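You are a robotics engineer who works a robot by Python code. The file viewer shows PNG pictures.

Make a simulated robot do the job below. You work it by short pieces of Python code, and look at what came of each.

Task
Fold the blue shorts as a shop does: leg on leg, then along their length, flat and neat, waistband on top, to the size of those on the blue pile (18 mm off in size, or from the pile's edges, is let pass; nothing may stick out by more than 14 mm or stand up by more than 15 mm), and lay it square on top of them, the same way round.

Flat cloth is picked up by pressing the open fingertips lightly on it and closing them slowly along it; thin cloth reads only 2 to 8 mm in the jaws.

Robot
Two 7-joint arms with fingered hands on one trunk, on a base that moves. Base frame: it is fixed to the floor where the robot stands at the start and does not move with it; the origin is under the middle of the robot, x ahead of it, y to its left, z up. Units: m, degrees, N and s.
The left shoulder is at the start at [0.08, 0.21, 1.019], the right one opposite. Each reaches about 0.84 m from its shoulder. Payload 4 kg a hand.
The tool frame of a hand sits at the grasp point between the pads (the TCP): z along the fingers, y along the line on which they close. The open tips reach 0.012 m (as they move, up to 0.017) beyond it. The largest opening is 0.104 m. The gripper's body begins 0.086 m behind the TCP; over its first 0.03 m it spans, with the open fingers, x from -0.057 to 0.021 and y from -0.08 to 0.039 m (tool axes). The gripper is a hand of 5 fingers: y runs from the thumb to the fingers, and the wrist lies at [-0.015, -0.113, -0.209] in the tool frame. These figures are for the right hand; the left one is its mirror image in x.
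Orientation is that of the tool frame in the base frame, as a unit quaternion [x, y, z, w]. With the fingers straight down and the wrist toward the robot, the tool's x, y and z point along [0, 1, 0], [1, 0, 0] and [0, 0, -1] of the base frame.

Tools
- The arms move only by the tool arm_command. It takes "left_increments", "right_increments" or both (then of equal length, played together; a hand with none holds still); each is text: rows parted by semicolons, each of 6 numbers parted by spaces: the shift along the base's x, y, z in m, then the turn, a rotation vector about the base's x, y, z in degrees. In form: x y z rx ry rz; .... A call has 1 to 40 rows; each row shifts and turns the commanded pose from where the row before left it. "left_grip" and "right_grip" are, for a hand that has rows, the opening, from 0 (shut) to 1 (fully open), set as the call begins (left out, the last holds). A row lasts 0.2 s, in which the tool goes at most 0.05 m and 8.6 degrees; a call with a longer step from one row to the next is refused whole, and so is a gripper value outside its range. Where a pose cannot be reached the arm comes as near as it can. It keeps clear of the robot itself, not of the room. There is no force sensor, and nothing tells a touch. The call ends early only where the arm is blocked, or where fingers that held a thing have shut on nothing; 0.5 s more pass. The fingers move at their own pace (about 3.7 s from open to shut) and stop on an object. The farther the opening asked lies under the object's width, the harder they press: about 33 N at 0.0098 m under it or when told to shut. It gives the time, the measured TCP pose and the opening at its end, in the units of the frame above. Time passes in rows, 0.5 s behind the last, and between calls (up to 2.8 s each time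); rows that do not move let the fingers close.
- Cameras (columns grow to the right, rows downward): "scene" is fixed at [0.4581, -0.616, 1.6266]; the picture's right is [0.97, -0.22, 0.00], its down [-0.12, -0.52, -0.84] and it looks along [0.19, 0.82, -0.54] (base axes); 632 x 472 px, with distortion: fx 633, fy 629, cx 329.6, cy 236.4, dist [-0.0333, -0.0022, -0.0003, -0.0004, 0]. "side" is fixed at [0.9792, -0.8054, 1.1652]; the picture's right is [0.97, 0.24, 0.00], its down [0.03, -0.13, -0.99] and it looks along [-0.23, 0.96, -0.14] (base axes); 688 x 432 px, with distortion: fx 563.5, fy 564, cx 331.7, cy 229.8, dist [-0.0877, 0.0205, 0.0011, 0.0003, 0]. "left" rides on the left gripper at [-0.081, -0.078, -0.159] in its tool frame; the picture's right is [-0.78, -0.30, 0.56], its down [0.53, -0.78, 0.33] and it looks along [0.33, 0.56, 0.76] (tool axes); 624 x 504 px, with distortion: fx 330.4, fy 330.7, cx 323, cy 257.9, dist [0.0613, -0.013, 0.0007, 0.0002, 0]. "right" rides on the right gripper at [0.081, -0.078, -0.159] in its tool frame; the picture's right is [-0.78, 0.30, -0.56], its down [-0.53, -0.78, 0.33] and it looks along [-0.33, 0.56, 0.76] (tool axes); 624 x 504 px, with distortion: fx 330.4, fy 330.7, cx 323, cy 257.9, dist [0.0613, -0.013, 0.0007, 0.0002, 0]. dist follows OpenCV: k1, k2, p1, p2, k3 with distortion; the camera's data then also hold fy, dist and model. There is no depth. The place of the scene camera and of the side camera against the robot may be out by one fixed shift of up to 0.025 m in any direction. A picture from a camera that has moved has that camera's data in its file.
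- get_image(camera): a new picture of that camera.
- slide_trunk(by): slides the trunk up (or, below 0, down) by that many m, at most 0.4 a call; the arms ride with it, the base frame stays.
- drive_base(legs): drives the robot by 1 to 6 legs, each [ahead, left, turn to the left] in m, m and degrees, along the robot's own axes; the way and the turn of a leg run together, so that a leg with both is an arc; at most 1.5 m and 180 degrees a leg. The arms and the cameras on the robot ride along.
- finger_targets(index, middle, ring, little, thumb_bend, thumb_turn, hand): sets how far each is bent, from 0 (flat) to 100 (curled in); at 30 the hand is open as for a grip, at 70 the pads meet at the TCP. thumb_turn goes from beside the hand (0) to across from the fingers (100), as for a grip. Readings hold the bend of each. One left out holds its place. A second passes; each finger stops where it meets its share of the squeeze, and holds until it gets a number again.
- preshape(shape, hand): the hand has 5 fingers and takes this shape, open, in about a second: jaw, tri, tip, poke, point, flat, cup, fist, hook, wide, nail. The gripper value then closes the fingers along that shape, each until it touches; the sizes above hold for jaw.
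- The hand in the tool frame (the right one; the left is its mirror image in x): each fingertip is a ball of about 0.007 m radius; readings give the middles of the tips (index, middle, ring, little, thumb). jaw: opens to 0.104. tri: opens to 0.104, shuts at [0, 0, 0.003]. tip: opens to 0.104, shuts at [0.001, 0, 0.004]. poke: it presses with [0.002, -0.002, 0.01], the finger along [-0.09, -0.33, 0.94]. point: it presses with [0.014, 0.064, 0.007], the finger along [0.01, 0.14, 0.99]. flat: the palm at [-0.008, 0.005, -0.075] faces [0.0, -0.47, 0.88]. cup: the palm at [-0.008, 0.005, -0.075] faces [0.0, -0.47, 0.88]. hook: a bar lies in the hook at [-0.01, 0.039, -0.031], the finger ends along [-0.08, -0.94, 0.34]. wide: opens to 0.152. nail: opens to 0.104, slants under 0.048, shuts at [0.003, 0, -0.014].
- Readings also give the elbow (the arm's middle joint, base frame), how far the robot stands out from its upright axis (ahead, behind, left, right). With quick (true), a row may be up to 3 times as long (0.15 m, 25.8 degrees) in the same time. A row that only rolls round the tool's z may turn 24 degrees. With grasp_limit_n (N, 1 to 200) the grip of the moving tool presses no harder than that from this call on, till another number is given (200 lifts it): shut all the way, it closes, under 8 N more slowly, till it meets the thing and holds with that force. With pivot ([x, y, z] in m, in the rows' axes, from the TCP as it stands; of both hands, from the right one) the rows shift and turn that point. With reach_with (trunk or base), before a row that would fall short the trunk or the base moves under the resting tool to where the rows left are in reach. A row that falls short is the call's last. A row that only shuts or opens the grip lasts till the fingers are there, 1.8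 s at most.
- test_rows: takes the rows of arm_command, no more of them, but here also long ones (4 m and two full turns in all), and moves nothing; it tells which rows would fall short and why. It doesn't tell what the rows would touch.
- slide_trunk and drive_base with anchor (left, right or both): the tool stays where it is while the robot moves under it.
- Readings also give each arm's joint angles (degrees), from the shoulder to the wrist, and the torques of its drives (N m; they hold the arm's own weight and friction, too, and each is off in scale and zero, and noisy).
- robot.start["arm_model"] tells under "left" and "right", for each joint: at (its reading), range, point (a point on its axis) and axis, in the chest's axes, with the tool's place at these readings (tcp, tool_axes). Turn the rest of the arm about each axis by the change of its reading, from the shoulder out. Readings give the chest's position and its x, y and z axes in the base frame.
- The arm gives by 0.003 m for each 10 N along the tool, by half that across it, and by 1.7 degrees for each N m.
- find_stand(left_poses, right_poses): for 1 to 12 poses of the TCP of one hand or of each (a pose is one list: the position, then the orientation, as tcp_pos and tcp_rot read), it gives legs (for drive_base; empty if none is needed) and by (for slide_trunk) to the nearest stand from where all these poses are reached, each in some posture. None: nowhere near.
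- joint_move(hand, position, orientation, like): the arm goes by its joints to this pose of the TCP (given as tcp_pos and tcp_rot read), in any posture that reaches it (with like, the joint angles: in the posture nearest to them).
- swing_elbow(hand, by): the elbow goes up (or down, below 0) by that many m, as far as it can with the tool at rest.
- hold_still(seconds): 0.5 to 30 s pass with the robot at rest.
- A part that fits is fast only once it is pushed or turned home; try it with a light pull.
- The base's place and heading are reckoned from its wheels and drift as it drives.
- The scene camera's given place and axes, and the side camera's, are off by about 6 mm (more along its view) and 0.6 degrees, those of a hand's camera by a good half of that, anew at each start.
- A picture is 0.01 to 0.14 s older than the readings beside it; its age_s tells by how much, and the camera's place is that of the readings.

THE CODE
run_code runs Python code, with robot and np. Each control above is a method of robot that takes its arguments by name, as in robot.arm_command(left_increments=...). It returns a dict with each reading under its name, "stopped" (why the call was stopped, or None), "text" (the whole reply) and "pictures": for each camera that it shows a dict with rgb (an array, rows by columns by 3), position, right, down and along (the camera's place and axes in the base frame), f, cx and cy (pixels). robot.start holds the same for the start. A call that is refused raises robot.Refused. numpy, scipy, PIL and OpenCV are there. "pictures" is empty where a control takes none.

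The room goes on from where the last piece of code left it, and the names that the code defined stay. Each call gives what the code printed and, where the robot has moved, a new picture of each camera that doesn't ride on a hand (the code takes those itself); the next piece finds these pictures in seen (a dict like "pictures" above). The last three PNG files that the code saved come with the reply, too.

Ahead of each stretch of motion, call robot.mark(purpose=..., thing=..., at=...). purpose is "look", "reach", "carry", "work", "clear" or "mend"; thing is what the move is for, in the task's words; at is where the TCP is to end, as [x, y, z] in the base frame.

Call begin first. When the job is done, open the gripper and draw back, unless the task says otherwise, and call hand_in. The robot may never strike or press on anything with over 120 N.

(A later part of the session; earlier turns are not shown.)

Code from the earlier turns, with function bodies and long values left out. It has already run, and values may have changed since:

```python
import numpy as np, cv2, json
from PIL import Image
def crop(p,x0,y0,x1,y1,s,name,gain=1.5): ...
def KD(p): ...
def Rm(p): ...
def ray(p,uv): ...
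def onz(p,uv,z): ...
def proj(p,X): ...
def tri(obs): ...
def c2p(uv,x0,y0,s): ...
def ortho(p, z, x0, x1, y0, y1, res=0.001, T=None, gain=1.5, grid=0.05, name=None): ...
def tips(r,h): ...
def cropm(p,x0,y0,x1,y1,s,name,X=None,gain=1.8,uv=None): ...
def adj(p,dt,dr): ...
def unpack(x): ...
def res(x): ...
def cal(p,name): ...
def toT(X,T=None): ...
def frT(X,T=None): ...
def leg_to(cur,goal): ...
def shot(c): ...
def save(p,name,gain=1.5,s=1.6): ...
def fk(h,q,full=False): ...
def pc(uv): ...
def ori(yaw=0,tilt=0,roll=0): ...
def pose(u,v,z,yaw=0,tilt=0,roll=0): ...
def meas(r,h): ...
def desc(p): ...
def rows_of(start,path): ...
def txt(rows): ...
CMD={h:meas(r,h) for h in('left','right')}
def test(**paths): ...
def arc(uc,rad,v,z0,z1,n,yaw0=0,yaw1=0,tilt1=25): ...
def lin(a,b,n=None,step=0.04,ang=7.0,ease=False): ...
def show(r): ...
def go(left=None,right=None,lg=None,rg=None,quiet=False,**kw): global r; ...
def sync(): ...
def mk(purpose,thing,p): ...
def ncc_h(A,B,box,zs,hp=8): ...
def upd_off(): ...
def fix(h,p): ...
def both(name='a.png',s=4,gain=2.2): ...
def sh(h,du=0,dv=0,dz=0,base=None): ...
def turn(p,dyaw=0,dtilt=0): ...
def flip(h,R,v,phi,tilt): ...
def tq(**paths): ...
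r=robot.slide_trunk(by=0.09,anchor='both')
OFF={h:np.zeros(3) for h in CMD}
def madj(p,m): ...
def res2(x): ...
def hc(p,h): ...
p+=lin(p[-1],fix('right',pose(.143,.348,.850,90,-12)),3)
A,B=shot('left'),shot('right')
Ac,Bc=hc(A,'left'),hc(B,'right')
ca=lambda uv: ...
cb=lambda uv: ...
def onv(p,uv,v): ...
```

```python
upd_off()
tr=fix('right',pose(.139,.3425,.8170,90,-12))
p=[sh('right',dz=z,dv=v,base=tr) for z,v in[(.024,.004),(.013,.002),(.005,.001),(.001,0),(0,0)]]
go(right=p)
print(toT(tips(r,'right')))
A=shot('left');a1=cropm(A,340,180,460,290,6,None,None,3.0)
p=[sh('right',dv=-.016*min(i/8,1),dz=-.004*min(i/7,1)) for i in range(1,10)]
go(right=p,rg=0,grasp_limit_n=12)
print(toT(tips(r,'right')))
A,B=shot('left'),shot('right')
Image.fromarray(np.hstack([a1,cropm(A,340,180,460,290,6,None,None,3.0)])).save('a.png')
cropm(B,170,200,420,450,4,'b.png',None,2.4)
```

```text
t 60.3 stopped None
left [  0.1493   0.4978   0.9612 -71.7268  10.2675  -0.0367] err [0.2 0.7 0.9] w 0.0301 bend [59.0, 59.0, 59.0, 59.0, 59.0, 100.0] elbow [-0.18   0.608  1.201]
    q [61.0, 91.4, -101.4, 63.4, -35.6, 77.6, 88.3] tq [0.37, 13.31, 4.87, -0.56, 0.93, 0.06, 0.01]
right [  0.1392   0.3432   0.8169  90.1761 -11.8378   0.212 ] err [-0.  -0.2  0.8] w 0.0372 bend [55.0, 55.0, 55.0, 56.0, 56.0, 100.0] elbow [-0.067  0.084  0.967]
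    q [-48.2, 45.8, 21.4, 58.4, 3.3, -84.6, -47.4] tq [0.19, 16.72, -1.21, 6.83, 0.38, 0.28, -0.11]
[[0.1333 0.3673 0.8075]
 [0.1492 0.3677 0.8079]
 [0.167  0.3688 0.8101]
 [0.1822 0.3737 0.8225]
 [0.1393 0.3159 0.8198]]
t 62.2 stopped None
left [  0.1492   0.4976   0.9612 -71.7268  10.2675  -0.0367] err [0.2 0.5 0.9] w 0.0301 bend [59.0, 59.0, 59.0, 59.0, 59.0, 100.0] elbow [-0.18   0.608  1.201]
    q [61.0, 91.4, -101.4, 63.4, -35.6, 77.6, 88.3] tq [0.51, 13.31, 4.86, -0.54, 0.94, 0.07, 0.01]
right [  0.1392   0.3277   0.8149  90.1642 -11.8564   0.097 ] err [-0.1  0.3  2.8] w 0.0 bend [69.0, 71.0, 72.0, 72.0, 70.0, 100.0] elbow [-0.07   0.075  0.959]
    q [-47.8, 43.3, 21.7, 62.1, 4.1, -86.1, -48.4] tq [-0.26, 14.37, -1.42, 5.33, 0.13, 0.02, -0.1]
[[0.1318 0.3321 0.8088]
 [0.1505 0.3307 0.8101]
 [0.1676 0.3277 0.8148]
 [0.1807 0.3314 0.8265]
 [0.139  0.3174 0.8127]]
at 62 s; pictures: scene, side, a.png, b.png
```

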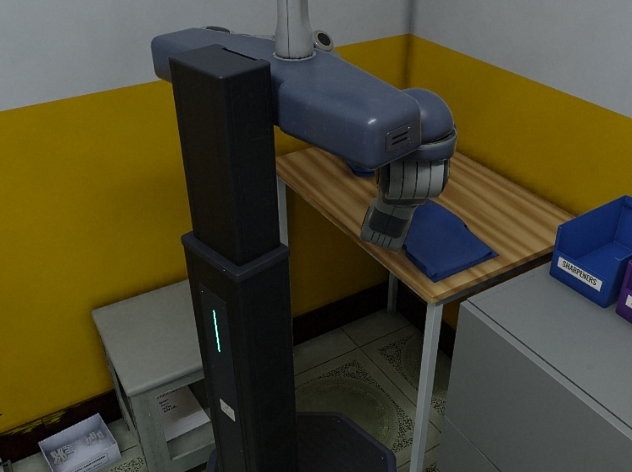

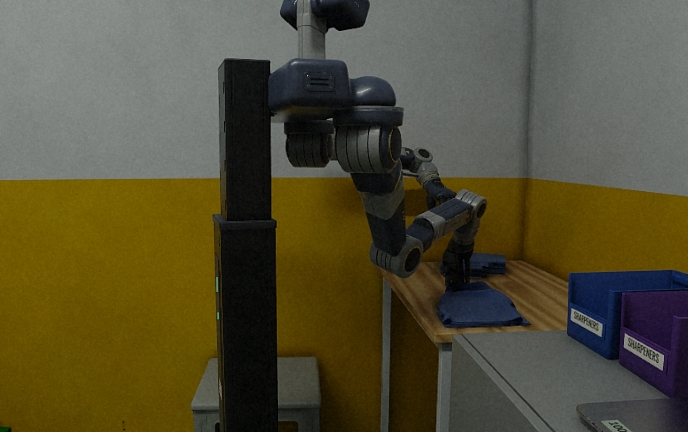

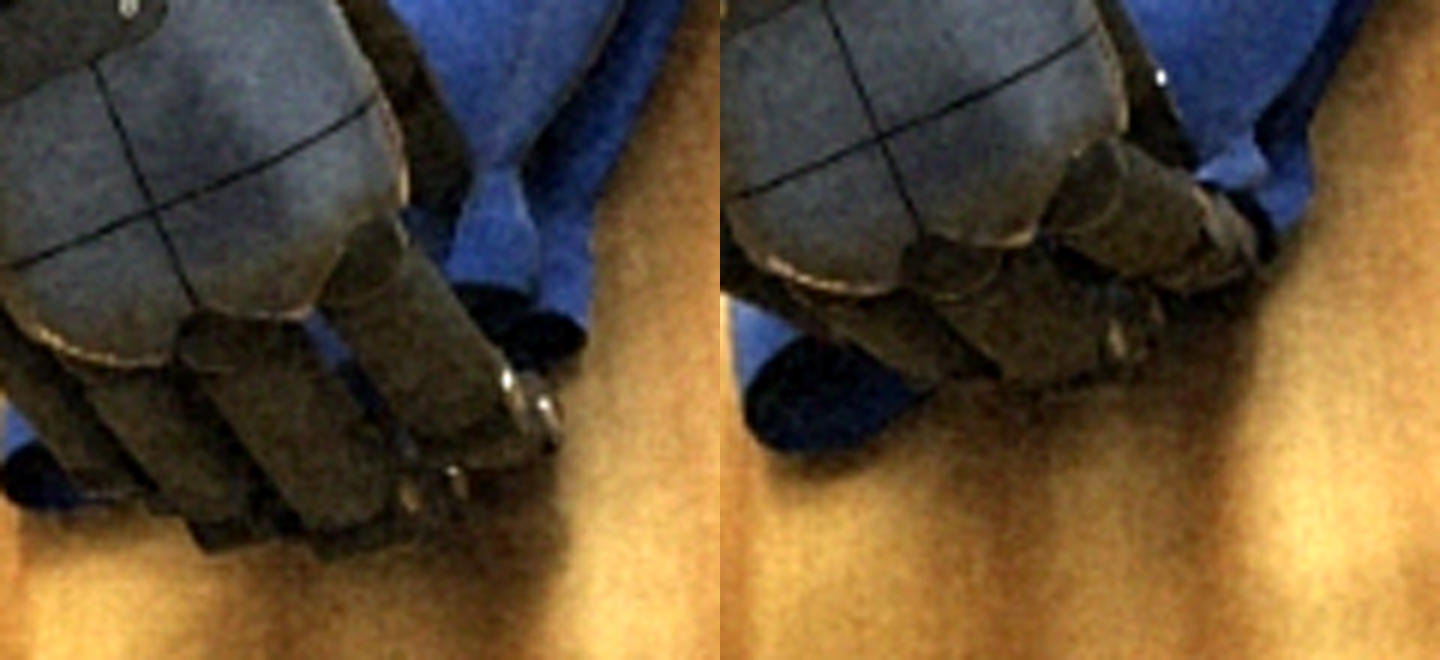

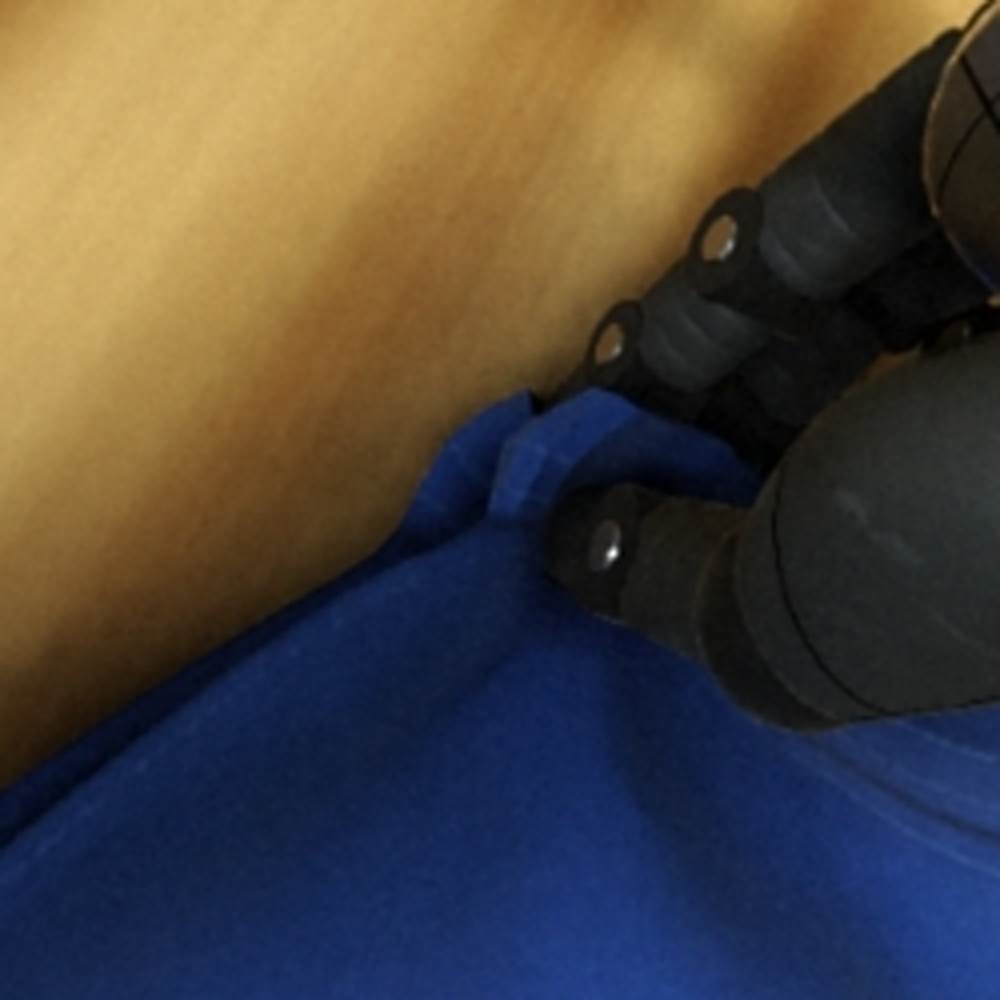

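```python
p=[sh('right',dz=z,dv=v) for z,v in[(.004,0),(.011,0),(.020,.001),(.030,.002),(.038,.003),(.043,.004)]]
mk('work','blue shorts: fold along their length',pose(.14,.06,.84))
go(right=p)
A,B=shot('left'),shot('right')
save(B,'b.png',1.8);cropm(A,320,130,480,290,6,'a.png',None,3.0)
```

```text
t 63.9 stopped None
left [  0.1493   0.4979   0.9612 -71.7268  10.2675  -0.0367] err [0.3 0.8 0.9] w 0.0301 bend [59.0, 59.0, 59.0, 59.0, 59.0, 100.0] elbow [-0.18   0.608  1.201]
    q [61.0, 91.5, -101.3, 63.5, -35.5, 77.6, 88.3] tq [0.51, 13.3, 4.83, -0.41, 0.94, 0.04, 0.01]
right [  0.1388   0.331    0.8563  90.1783 -11.9502   0.231 ] err [-0.4 -0.4  1.2] w 0.0 bend [68.0, 71.0, 72.0, 72.0, 70.0, 100.0] elbow [-0.066  0.089  0.971]
    q [-48.6, 47.0, 22.2, 64.9, 2.4, -92.1, -47.1] tq [-0.18, 17.56, -1.31, 6.44, 0.42, 0.25, -0.09]
at 64 s; pictures: scene, side, b.png, a.png
```

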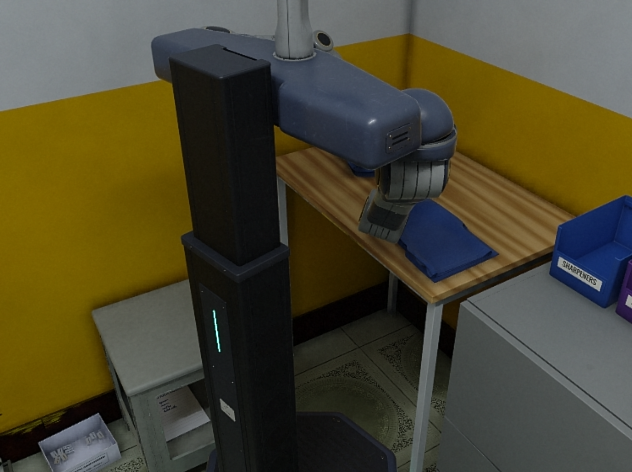

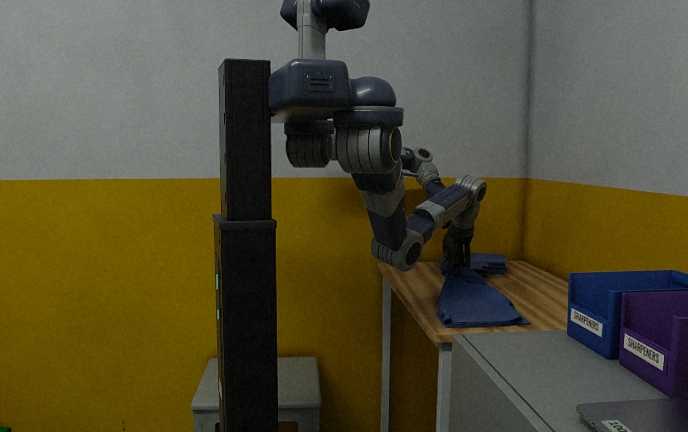

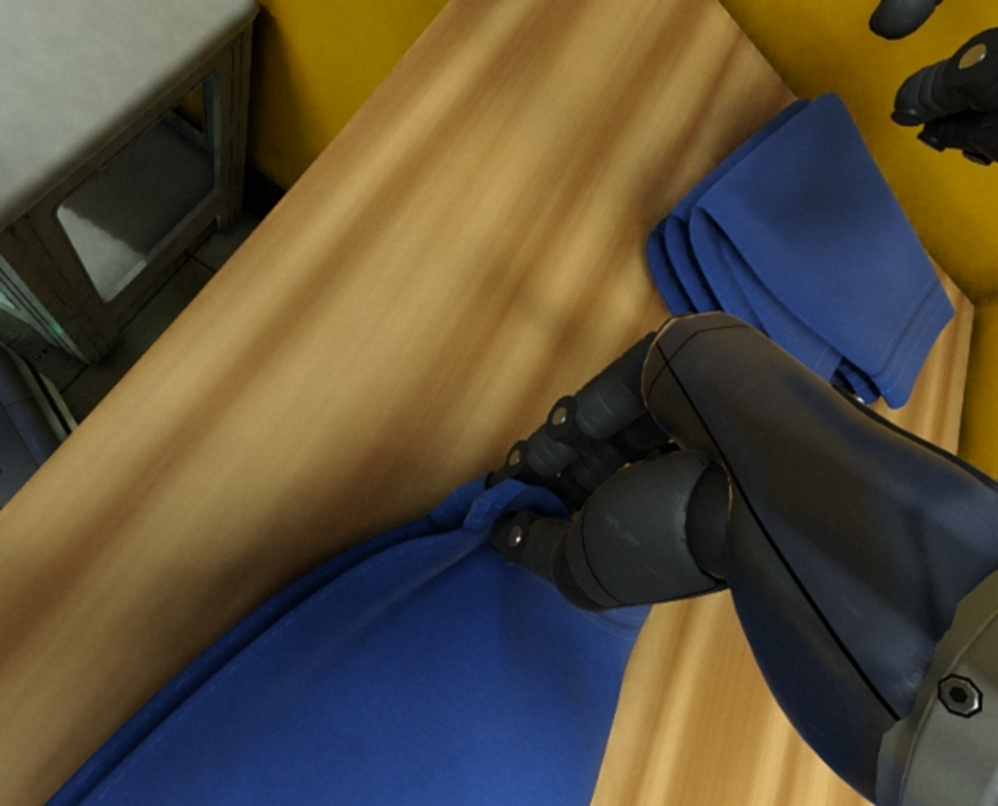

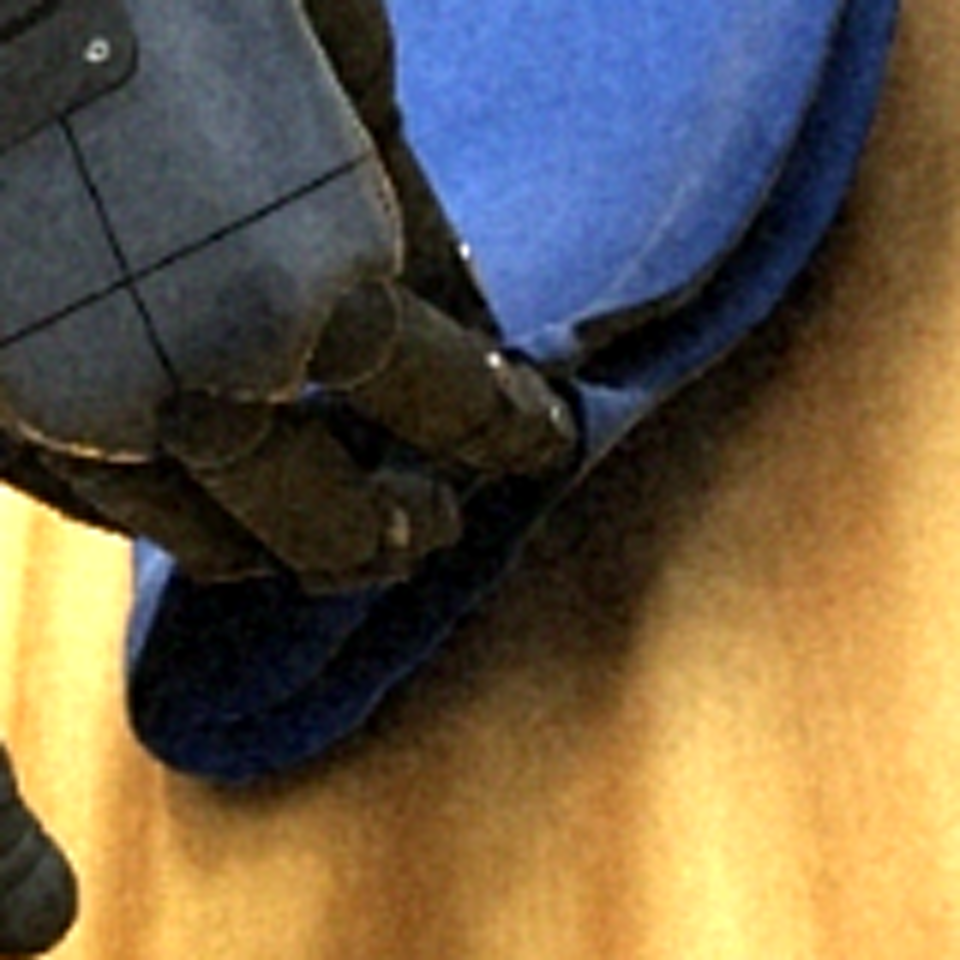

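```python
upd_off()
W=[(.322,.868,-12),(.308,.883,-11),(.290,.900,-9),(.270,.917,-7),(.248,.934,-5),(.225,.949,-2),(.202,.961,1),(.180,.969,4),(.162,.972,6),(.150,.972,8)]
p=[fix('right',pose(.139,v,z,90,t)) for v,z,t in W]
W2=[(.130,.965,10),(.10,.945,14),(.05,.895,20),(0,.845,26),(-.012,.835,28)]
if tq(right=p+[fix('right',pose(.139,v,z,90,t)) for v,z,t in W2]):
    go(right=p)
    A,B=shot('left'),shot('right')
    save(B,'b.png',1.8);cropm(A,280,0,520,260,4,'a.png',None,2.4)
    cropm(cal(shot('side'),'side'),420,220,560,340,7,'c.png',None,2.2)
```

```text
every row is in reach
t 66.2 stopped None
left [  0.1493   0.4976   0.9613 -71.7268  10.2675  -0.0367] err [0.3 0.4 1. ] w 0.0301 bend [59.0, 59.0, 59.0, 59.0, 59.0, 100.0] elbow [-0.18   0.608  1.2  ]
    q [61.0, 91.4, -101.3, 63.3, -35.5, 77.7, 88.2] tq [0.37, 12.93, 4.69, -0.74, 0.88, 0.02, -0.04]
right [ 0.139   0.149   0.9722 89.8702  7.9736 -0.2515] err [-0.5 -1.4  1.4] w 0.0 bend [68.0, 71.0, 72.0, 72.0, 70.0, 100.0] elbow [-0.029 -0.032  0.926]
    q [-12.3, 32.8, 8.0, 106.4, 43.0, -115.0, -45.7] tq [-0.62, 13.12, -0.42, 4.81, 0.54, 0.43, -0.03]
at 67 s; pictures: scene, side, b.png, a.png, c.png
```

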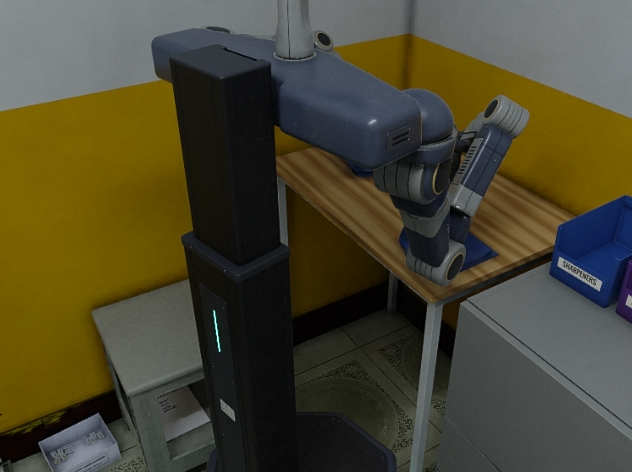

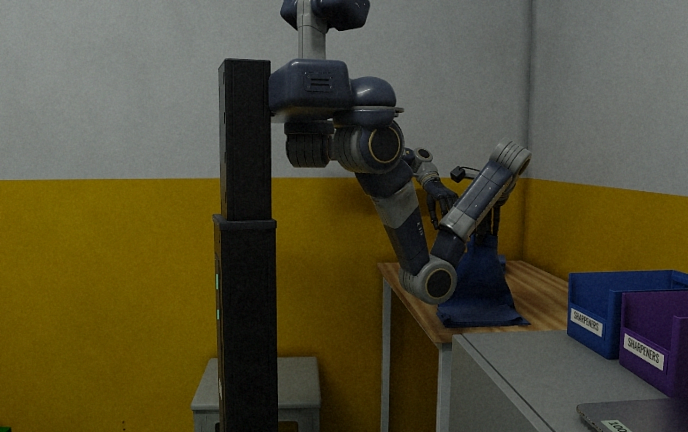

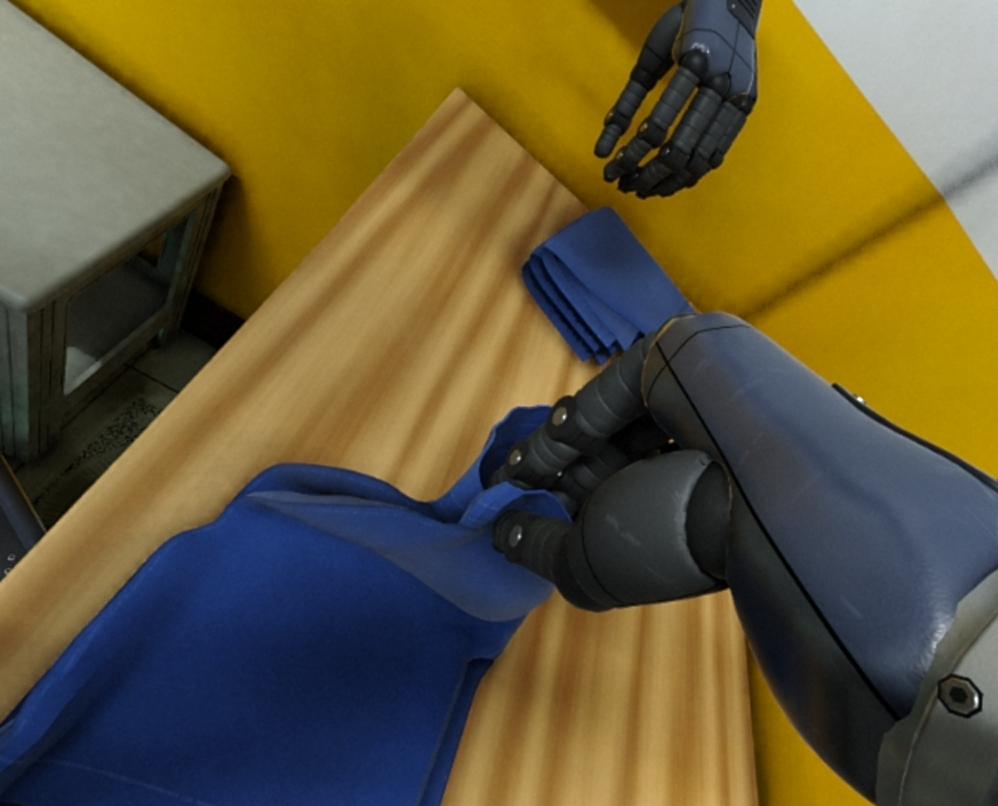

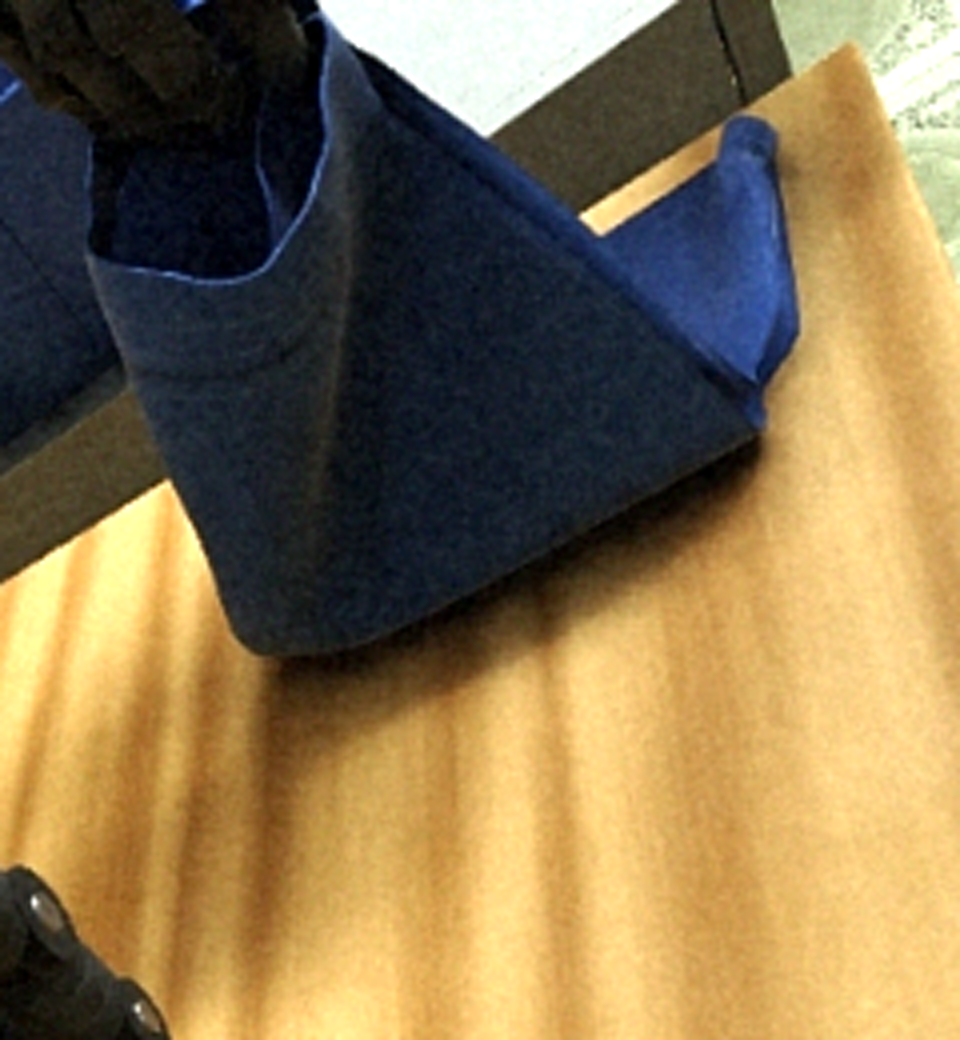

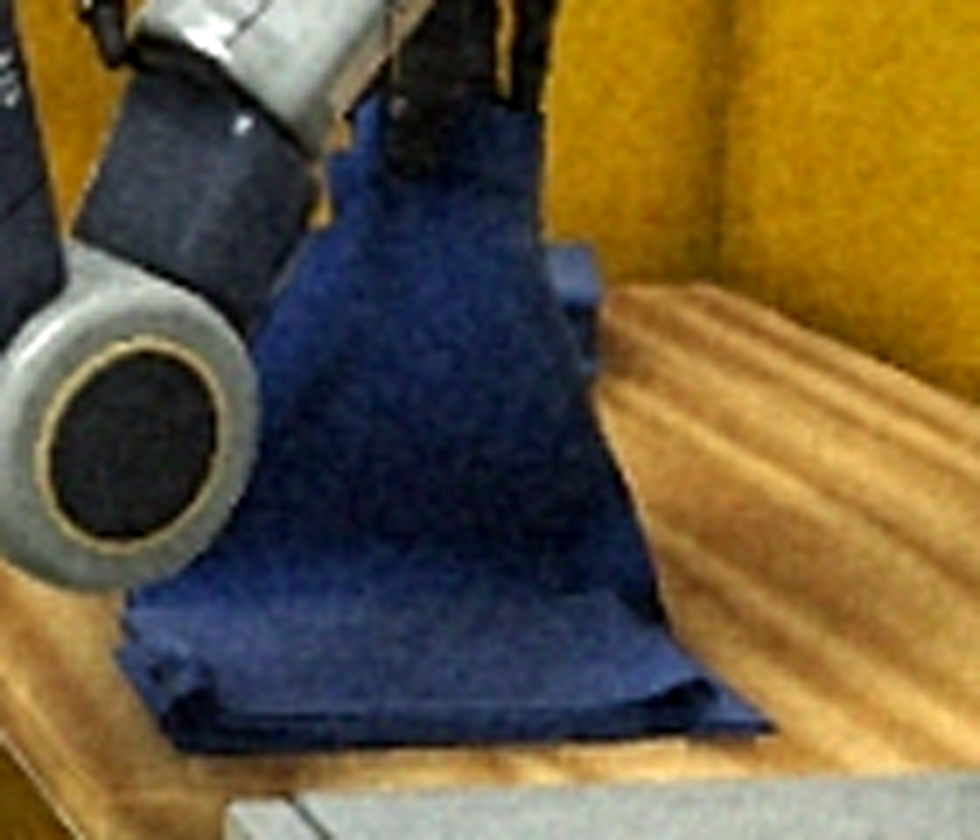

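```python
print(toT(onz(hc(A,'left'),[c2p(q,280,0,4) for q in[(262,655),(500,565),(760,432)]],0.812)))
upd_off()
W=[(.138,.970,9),(.120,.964,11),(.100,.953,13),(.080,.938,15),(.060,.921,17),(.042,.904,19),(.027,.889,21),(.016,.877,23)]
p=[fix('right',pose(.139,v,z,90,t)) for v,z,t in W]
if tq(right=p):
    go(right=p)
    A,B=shot('left'),shot('right')
    save(B,'b.png',1.8);cropm(A,300,0,520,200,4.5,'a.png',None,2.4)
    cropm(cal(shot('side'),'side'),420,220,560,340,7,'c.png',None,2.2)
```

```text
[[0.2388 0.1738 0.812 ]
 [0.1417 0.191  0.812 ]
 [0.0578 0.1911 0.812 ]]
every row is in reach
t 68.5 stopped None
left [  0.1494   0.4974   0.9612 -71.7268  10.2675  -0.0367] err [0.3 0.3 0.9] w 0.0301 bend [59.0, 59.0, 59.0, 59.0, 59.0, 100.0] elbow [-0.18   0.608  1.2  ]
    q [60.9, 91.3, -101.4, 63.2, -35.5, 77.8, 88.1] tq [0.45, 13.47, 4.82, -0.47, 0.91, 0.05, 0.02]
right [ 0.1387  0.0163  0.8767 90.1131 23.1151 -0.1874] err [-0.8 -1.1  1.1] w 0.0 bend [68.0, 71.0, 72.0, 72.0, 70.0, 100.0] elbow [-0.107 -0.09   0.893]
    q [12.8, 14.0, 15.3, 98.8, 62.3, -115.0, -78.0] tq [-0.4, 9.16, -0.34, 6.07, 0.79, 0.13, 0.01]
at 69 s; pictures: scene, side, b.png, a.png, c.png
```

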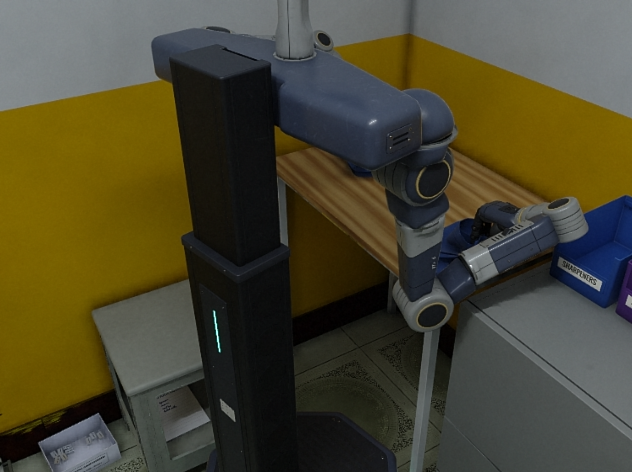

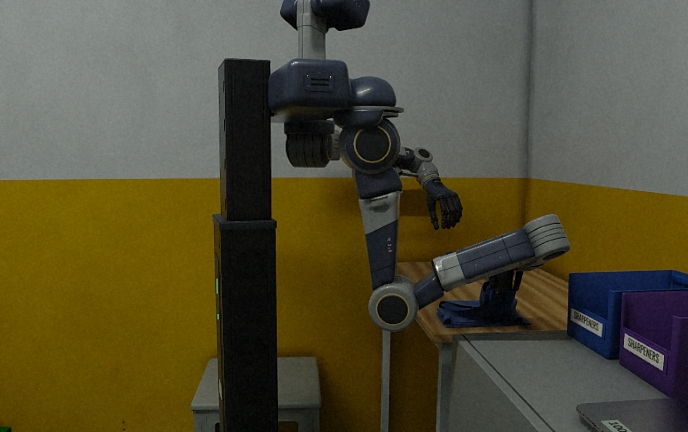

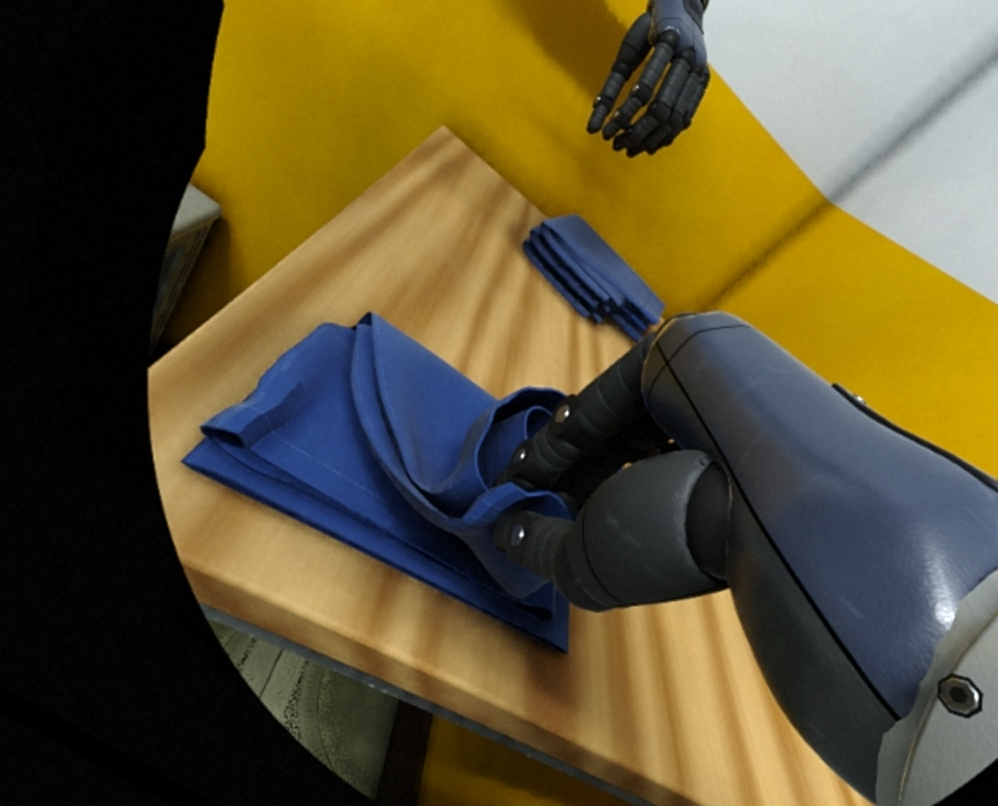

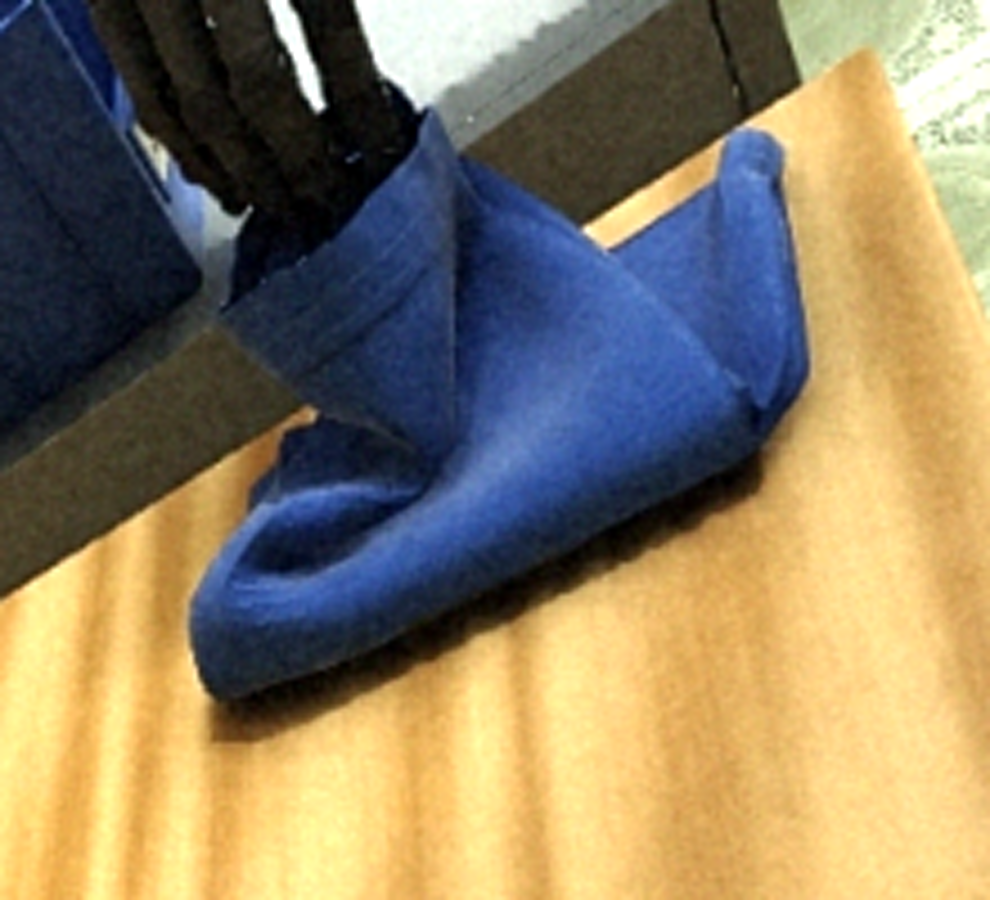

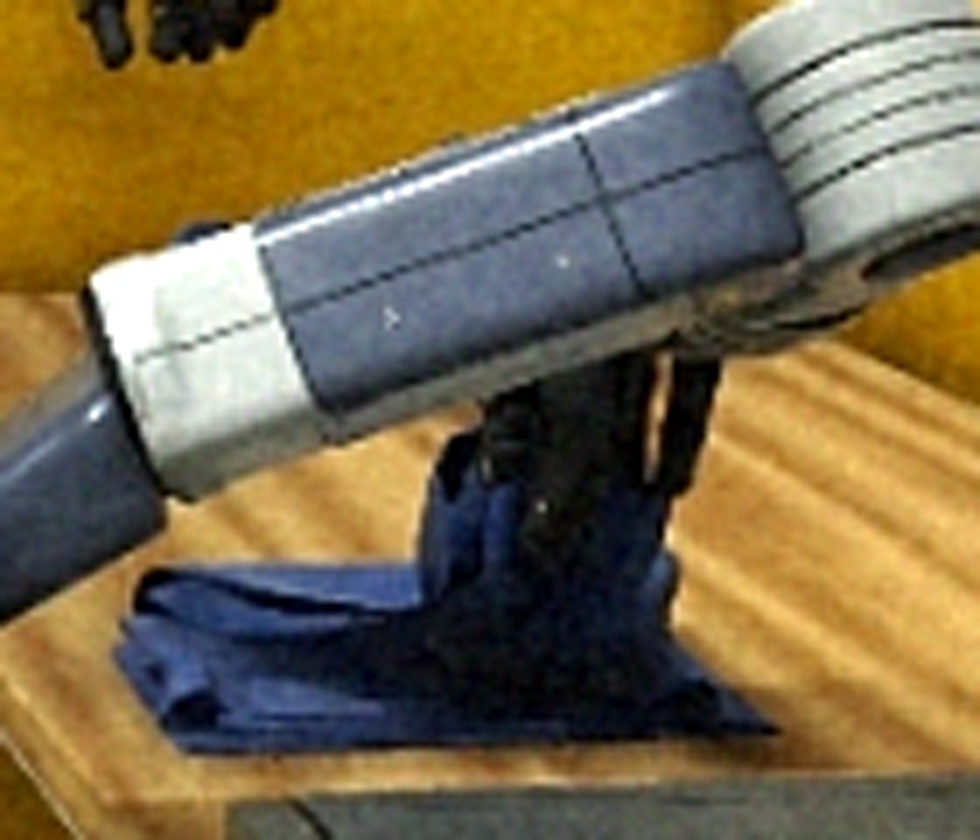

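```python
upd_off()
W=[(.138,.008,.874,88,27),(.137,.000,.870,85,31),(.136,-.007,.865,82,35),(.135,-.012,.860,80,39),(.134,-.016,.855,78,42),(.134,-.018,.851,76,45)]
p=[fix('right',pose(*w)) for w in W]
if tq(right=p):
    go(right=p)
    A,B=shot('left'),shot('right')
    save(B,'b.png',1.8);cropm(A,300,0,520,200,4.5,'a.png',None,2.4)
    cropm(cal(shot('scene'),'scene'),410,190,530,290,8,'c.png',None,2.2)
```

```text
every row is in reach
t 70.9 stopped None
left [  0.1492   0.4975   0.9613 -71.7268  10.2675  -0.0367] err [0.1 0.4 1. ] w 0.0301 bend [59.0, 59.0, 59.0, 59.0, 59.0, 100.0] elbow [-0.18   0.608  1.2  ]
    q [60.9, 91.3, -101.4, 63.1, -35.5, 77.8, 88.1] tq [0.33, 13.35, 4.83, -0.59, 0.92, 0.06, -0.01]
right [ 0.1337 -0.0185  0.8512 75.9169 44.9187 -0.1319] err [-1.1 -1.6  1.3] w 0.0 bend [68.0, 71.0, 72.0, 72.0, 70.0, 100.0] elbow [-0.163 -0.086  0.889]
    q [19.3, 2.8, 24.5, 89.6, 81.1, -107.7, -90.5] tq [-0.13, 6.87, -0.42, 6.2, 0.96, -0.02, -0.15]
at 71 s; pictures: scene, side, b.png, a.png, c.png
```

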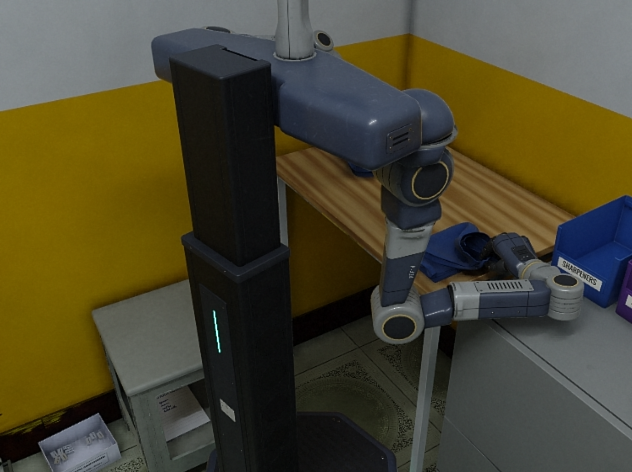

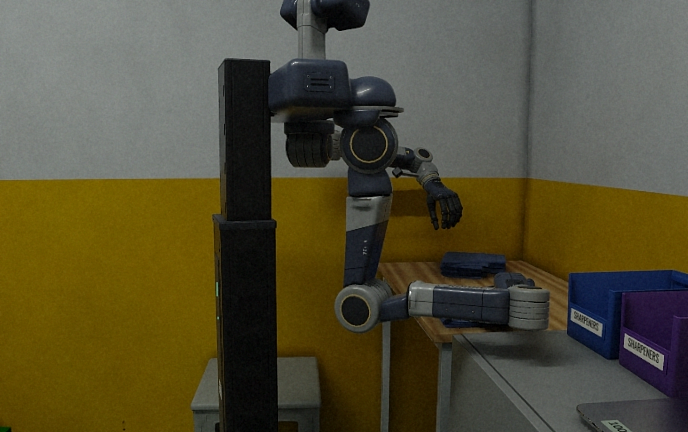

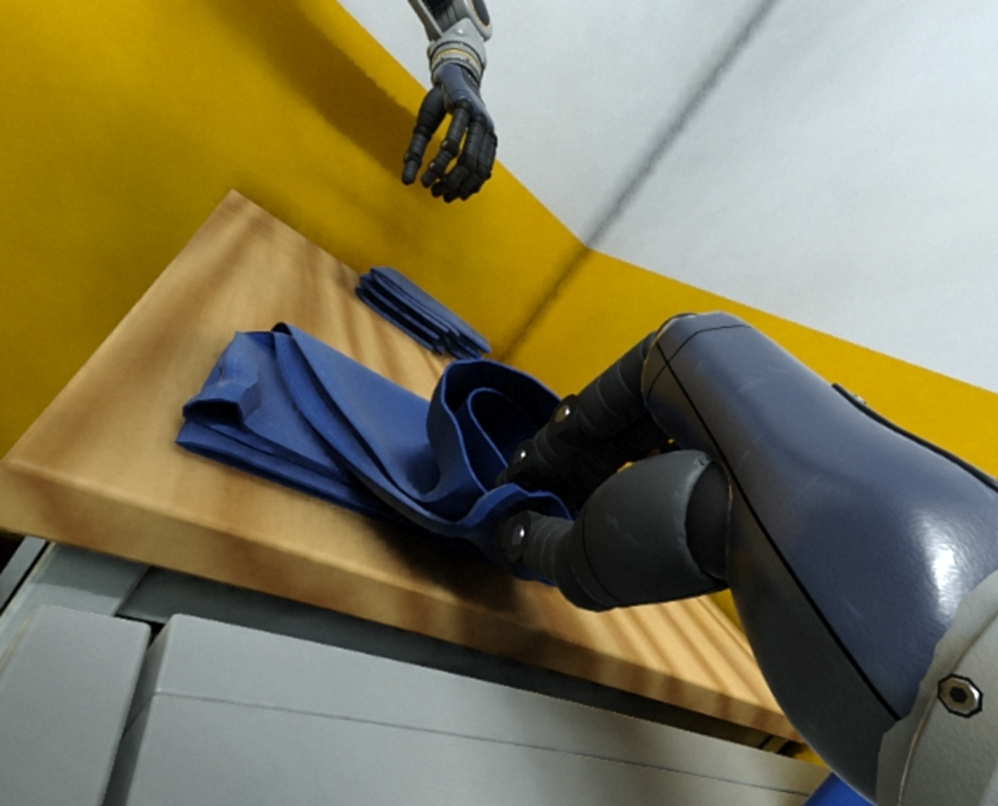

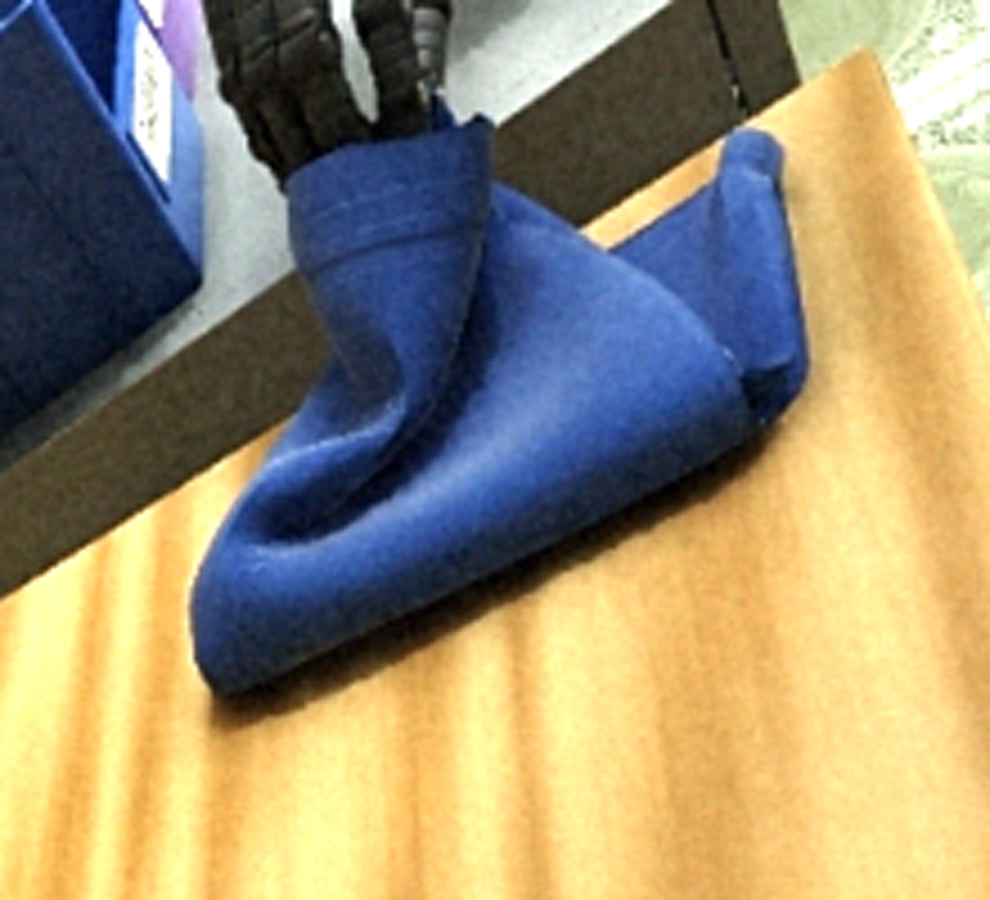

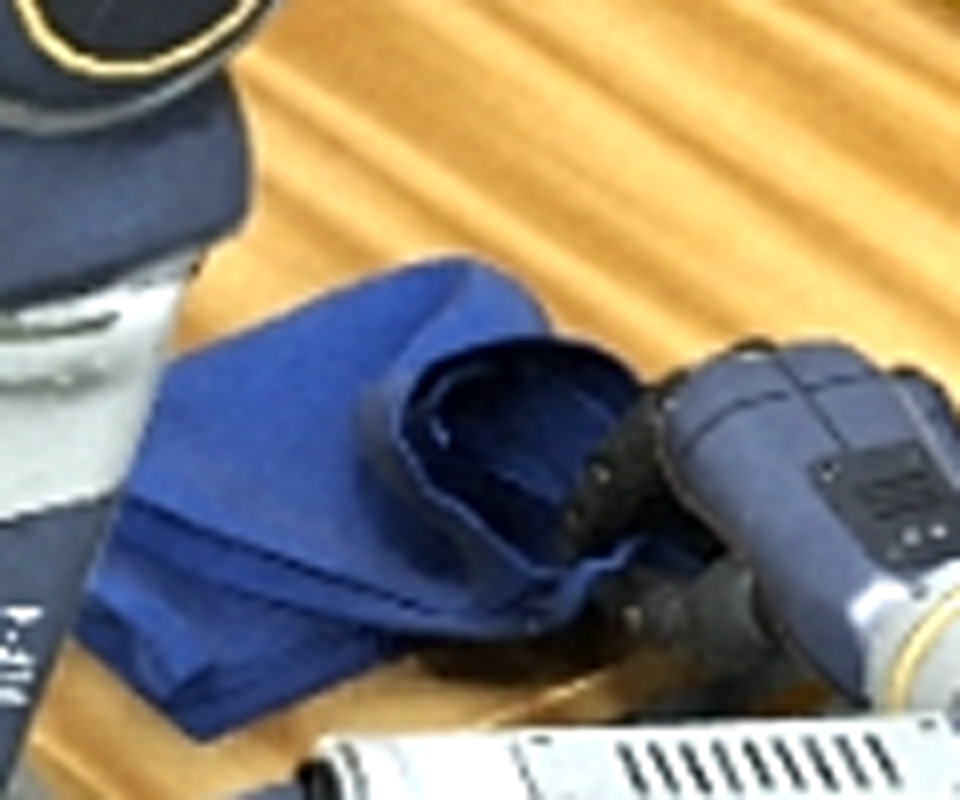

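```python
def dens(c,n=200):
    c=np.array(c,float);d=np.r_[0,np.cumsum(np.linalg.norm(np.diff(c,axis=0),axis=1))];s=np.linspace(0,d[-1],n);return np.c_[np.interp(s,d,c[:,0]),np.interp(s,d,c[:,1])]
def match(p1,pts1,p2,curve2):
    c2=dens(curve2);d2=ray(p2,c2);o1=np.array(p1['position']);o2=np.array(p2['position']);out=[]
    for uv in pts1:
        d1=ray(p1,uv)[0];n=np.cross(d1,o2-o1);n/=np.linalg.norm(n);e=d2@n
        idx=np.where(np.sign(e[1:])!=np.sign(e[:-1]))[0]
        out.append([toT(tri([(p1,uv),(p2,c2[i])])[0]).round(4).tolist() for i in idx])
    return out
Ac,Bc=hc(A,'left'),hc(B,'right')
ca=lambda uv:c2p(uv,300,0,4.5)
for o in match(Bc,[pc(q) for q in[(471,495),(466,465),(445,420),(440,395),(448,368),(470,359),(505,365),(535,382),(558,400)]],Ac,[ca(q) for q in[(287,183),(310,160),(350,145),(420,135),(460,128),(490,118)]]):print(o)
print('fold',toT(onz(Ac,[ca(q) for q in[(222,695),(480,575),(750,438)]],0.808)))
print(toT(tips(r,'right')))
save(A,'a.png',1.8)
```

```text
[[0.1123, -0.0161, 0.8474]]
[[0.1105, -0.0046, 0.8523]]
[[0.1023, 0.0136, 0.8582]]
[]
[[0.103, 0.0405, 0.8712]]
[[0.1121, 0.0474, 0.8786]]
[[0.1269, 0.0454, 0.8853]]
[[0.1396, 0.0368, 0.8875]]
[[0.1504, 0.0294, 0.8873]]
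fold [[0.2345 0.1512 0.808 ]
 [0.1386 0.1601 0.808 ]
 [0.0583 0.1632 0.808 ]]
[[ 0.1295 -0.0091  0.8521]
 [ 0.1472 -0.0164  0.8508]
 [ 0.1612 -0.0255  0.8511]
 [ 0.172  -0.0363  0.8607]
 [ 0.1338 -0.0226  0.8436]]
at 71 s; pictures: a.png
```

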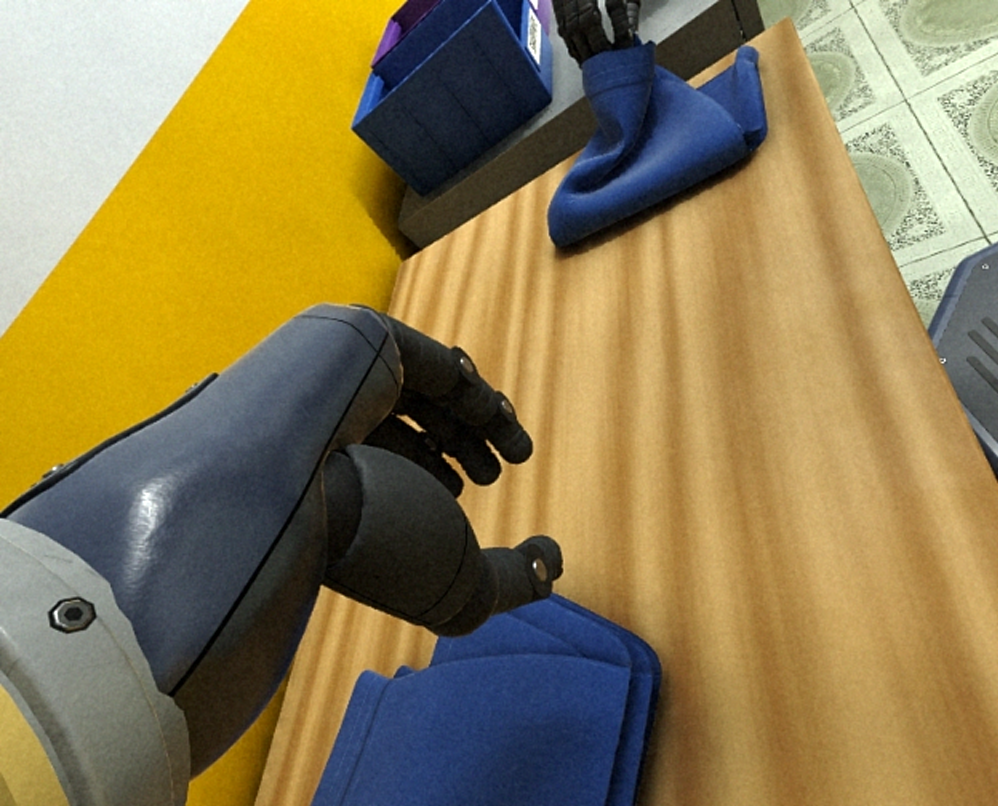

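```python
upd_off();OFF['left']=np.zeros(3)
pl=lin(CMD['left'],pose(.098,.125,.885,-48,24),12,ease=True)+[pose(.100,.112,.862,-46,25),pose(.106,.103,.846,-45,25)]
pl+=[pose(u,v,z,-45,25) for u,v,z in[(.116,.095,.840),(.128,.085,.839),(.141,.074,.839),(.154,.063,.839),(.167,.052,.839),(.180,.042,.839)]]
pr=lin(CMD['right'],fix('right',pose(.134,-.018,.840,78,39)),6)
pl2=[pose(u,v,z,-45,25) for u,v,z in[(.195,.03,.839),(.21,.018,.839),(.225,.005,.842),(.225,.02,.9)]]
mk('mend','blue shorts: lay the waist flat',pl[-1])
if tq(left=pl+pl2,right=pr+[pr[-1]]*(len(pl+pl2)-len(pr))):
    go(left=pl,right=pr,lg=0.08)
    A,B=shot('left'),shot('right')
    save(B,'b.png',1.8);save(A,'a.png',1.8)
    cropm(cal(shot('scene'),'scene'),410,190,530,290,8,'c.png',None,2.2)
```

```text
every row is in reach
t 76.2 stopped None
left [  0.1791   0.0425   0.8396 -45.2707  24.9577   0.213 ] err [-0.9  0.5  0.6] w 0.0086 bend [67.0, 66.0, 67.0, 67.0, 67.0, 100.0] elbow [0.03  0.426 1.166]
    q [6.5, 83.3, -129.1, 92.4, -19.8, -30.6, 118.5] tq [0.56, 11.17, 4.67, 0.93, -0.58, -0.6, 0.02]
right [ 0.1342 -0.0183  0.8399 78.0293 39.1843 -0.1701] err [-1.  -2.   1.2] w 0.0 bend [68.0, 71.0, 72.0, 72.0, 70.0, 100.0] elbow [-0.157 -0.087  0.888]
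    q [18.6, 4.0, 23.3, 90.8, 75.4, -108.3, -90.1] tq [0.0, 6.77, -0.82, 6.42, 1.06, -0.04, -0.03]
at 76 s; pictures: scene, side, b.png, a.png, c.png
```

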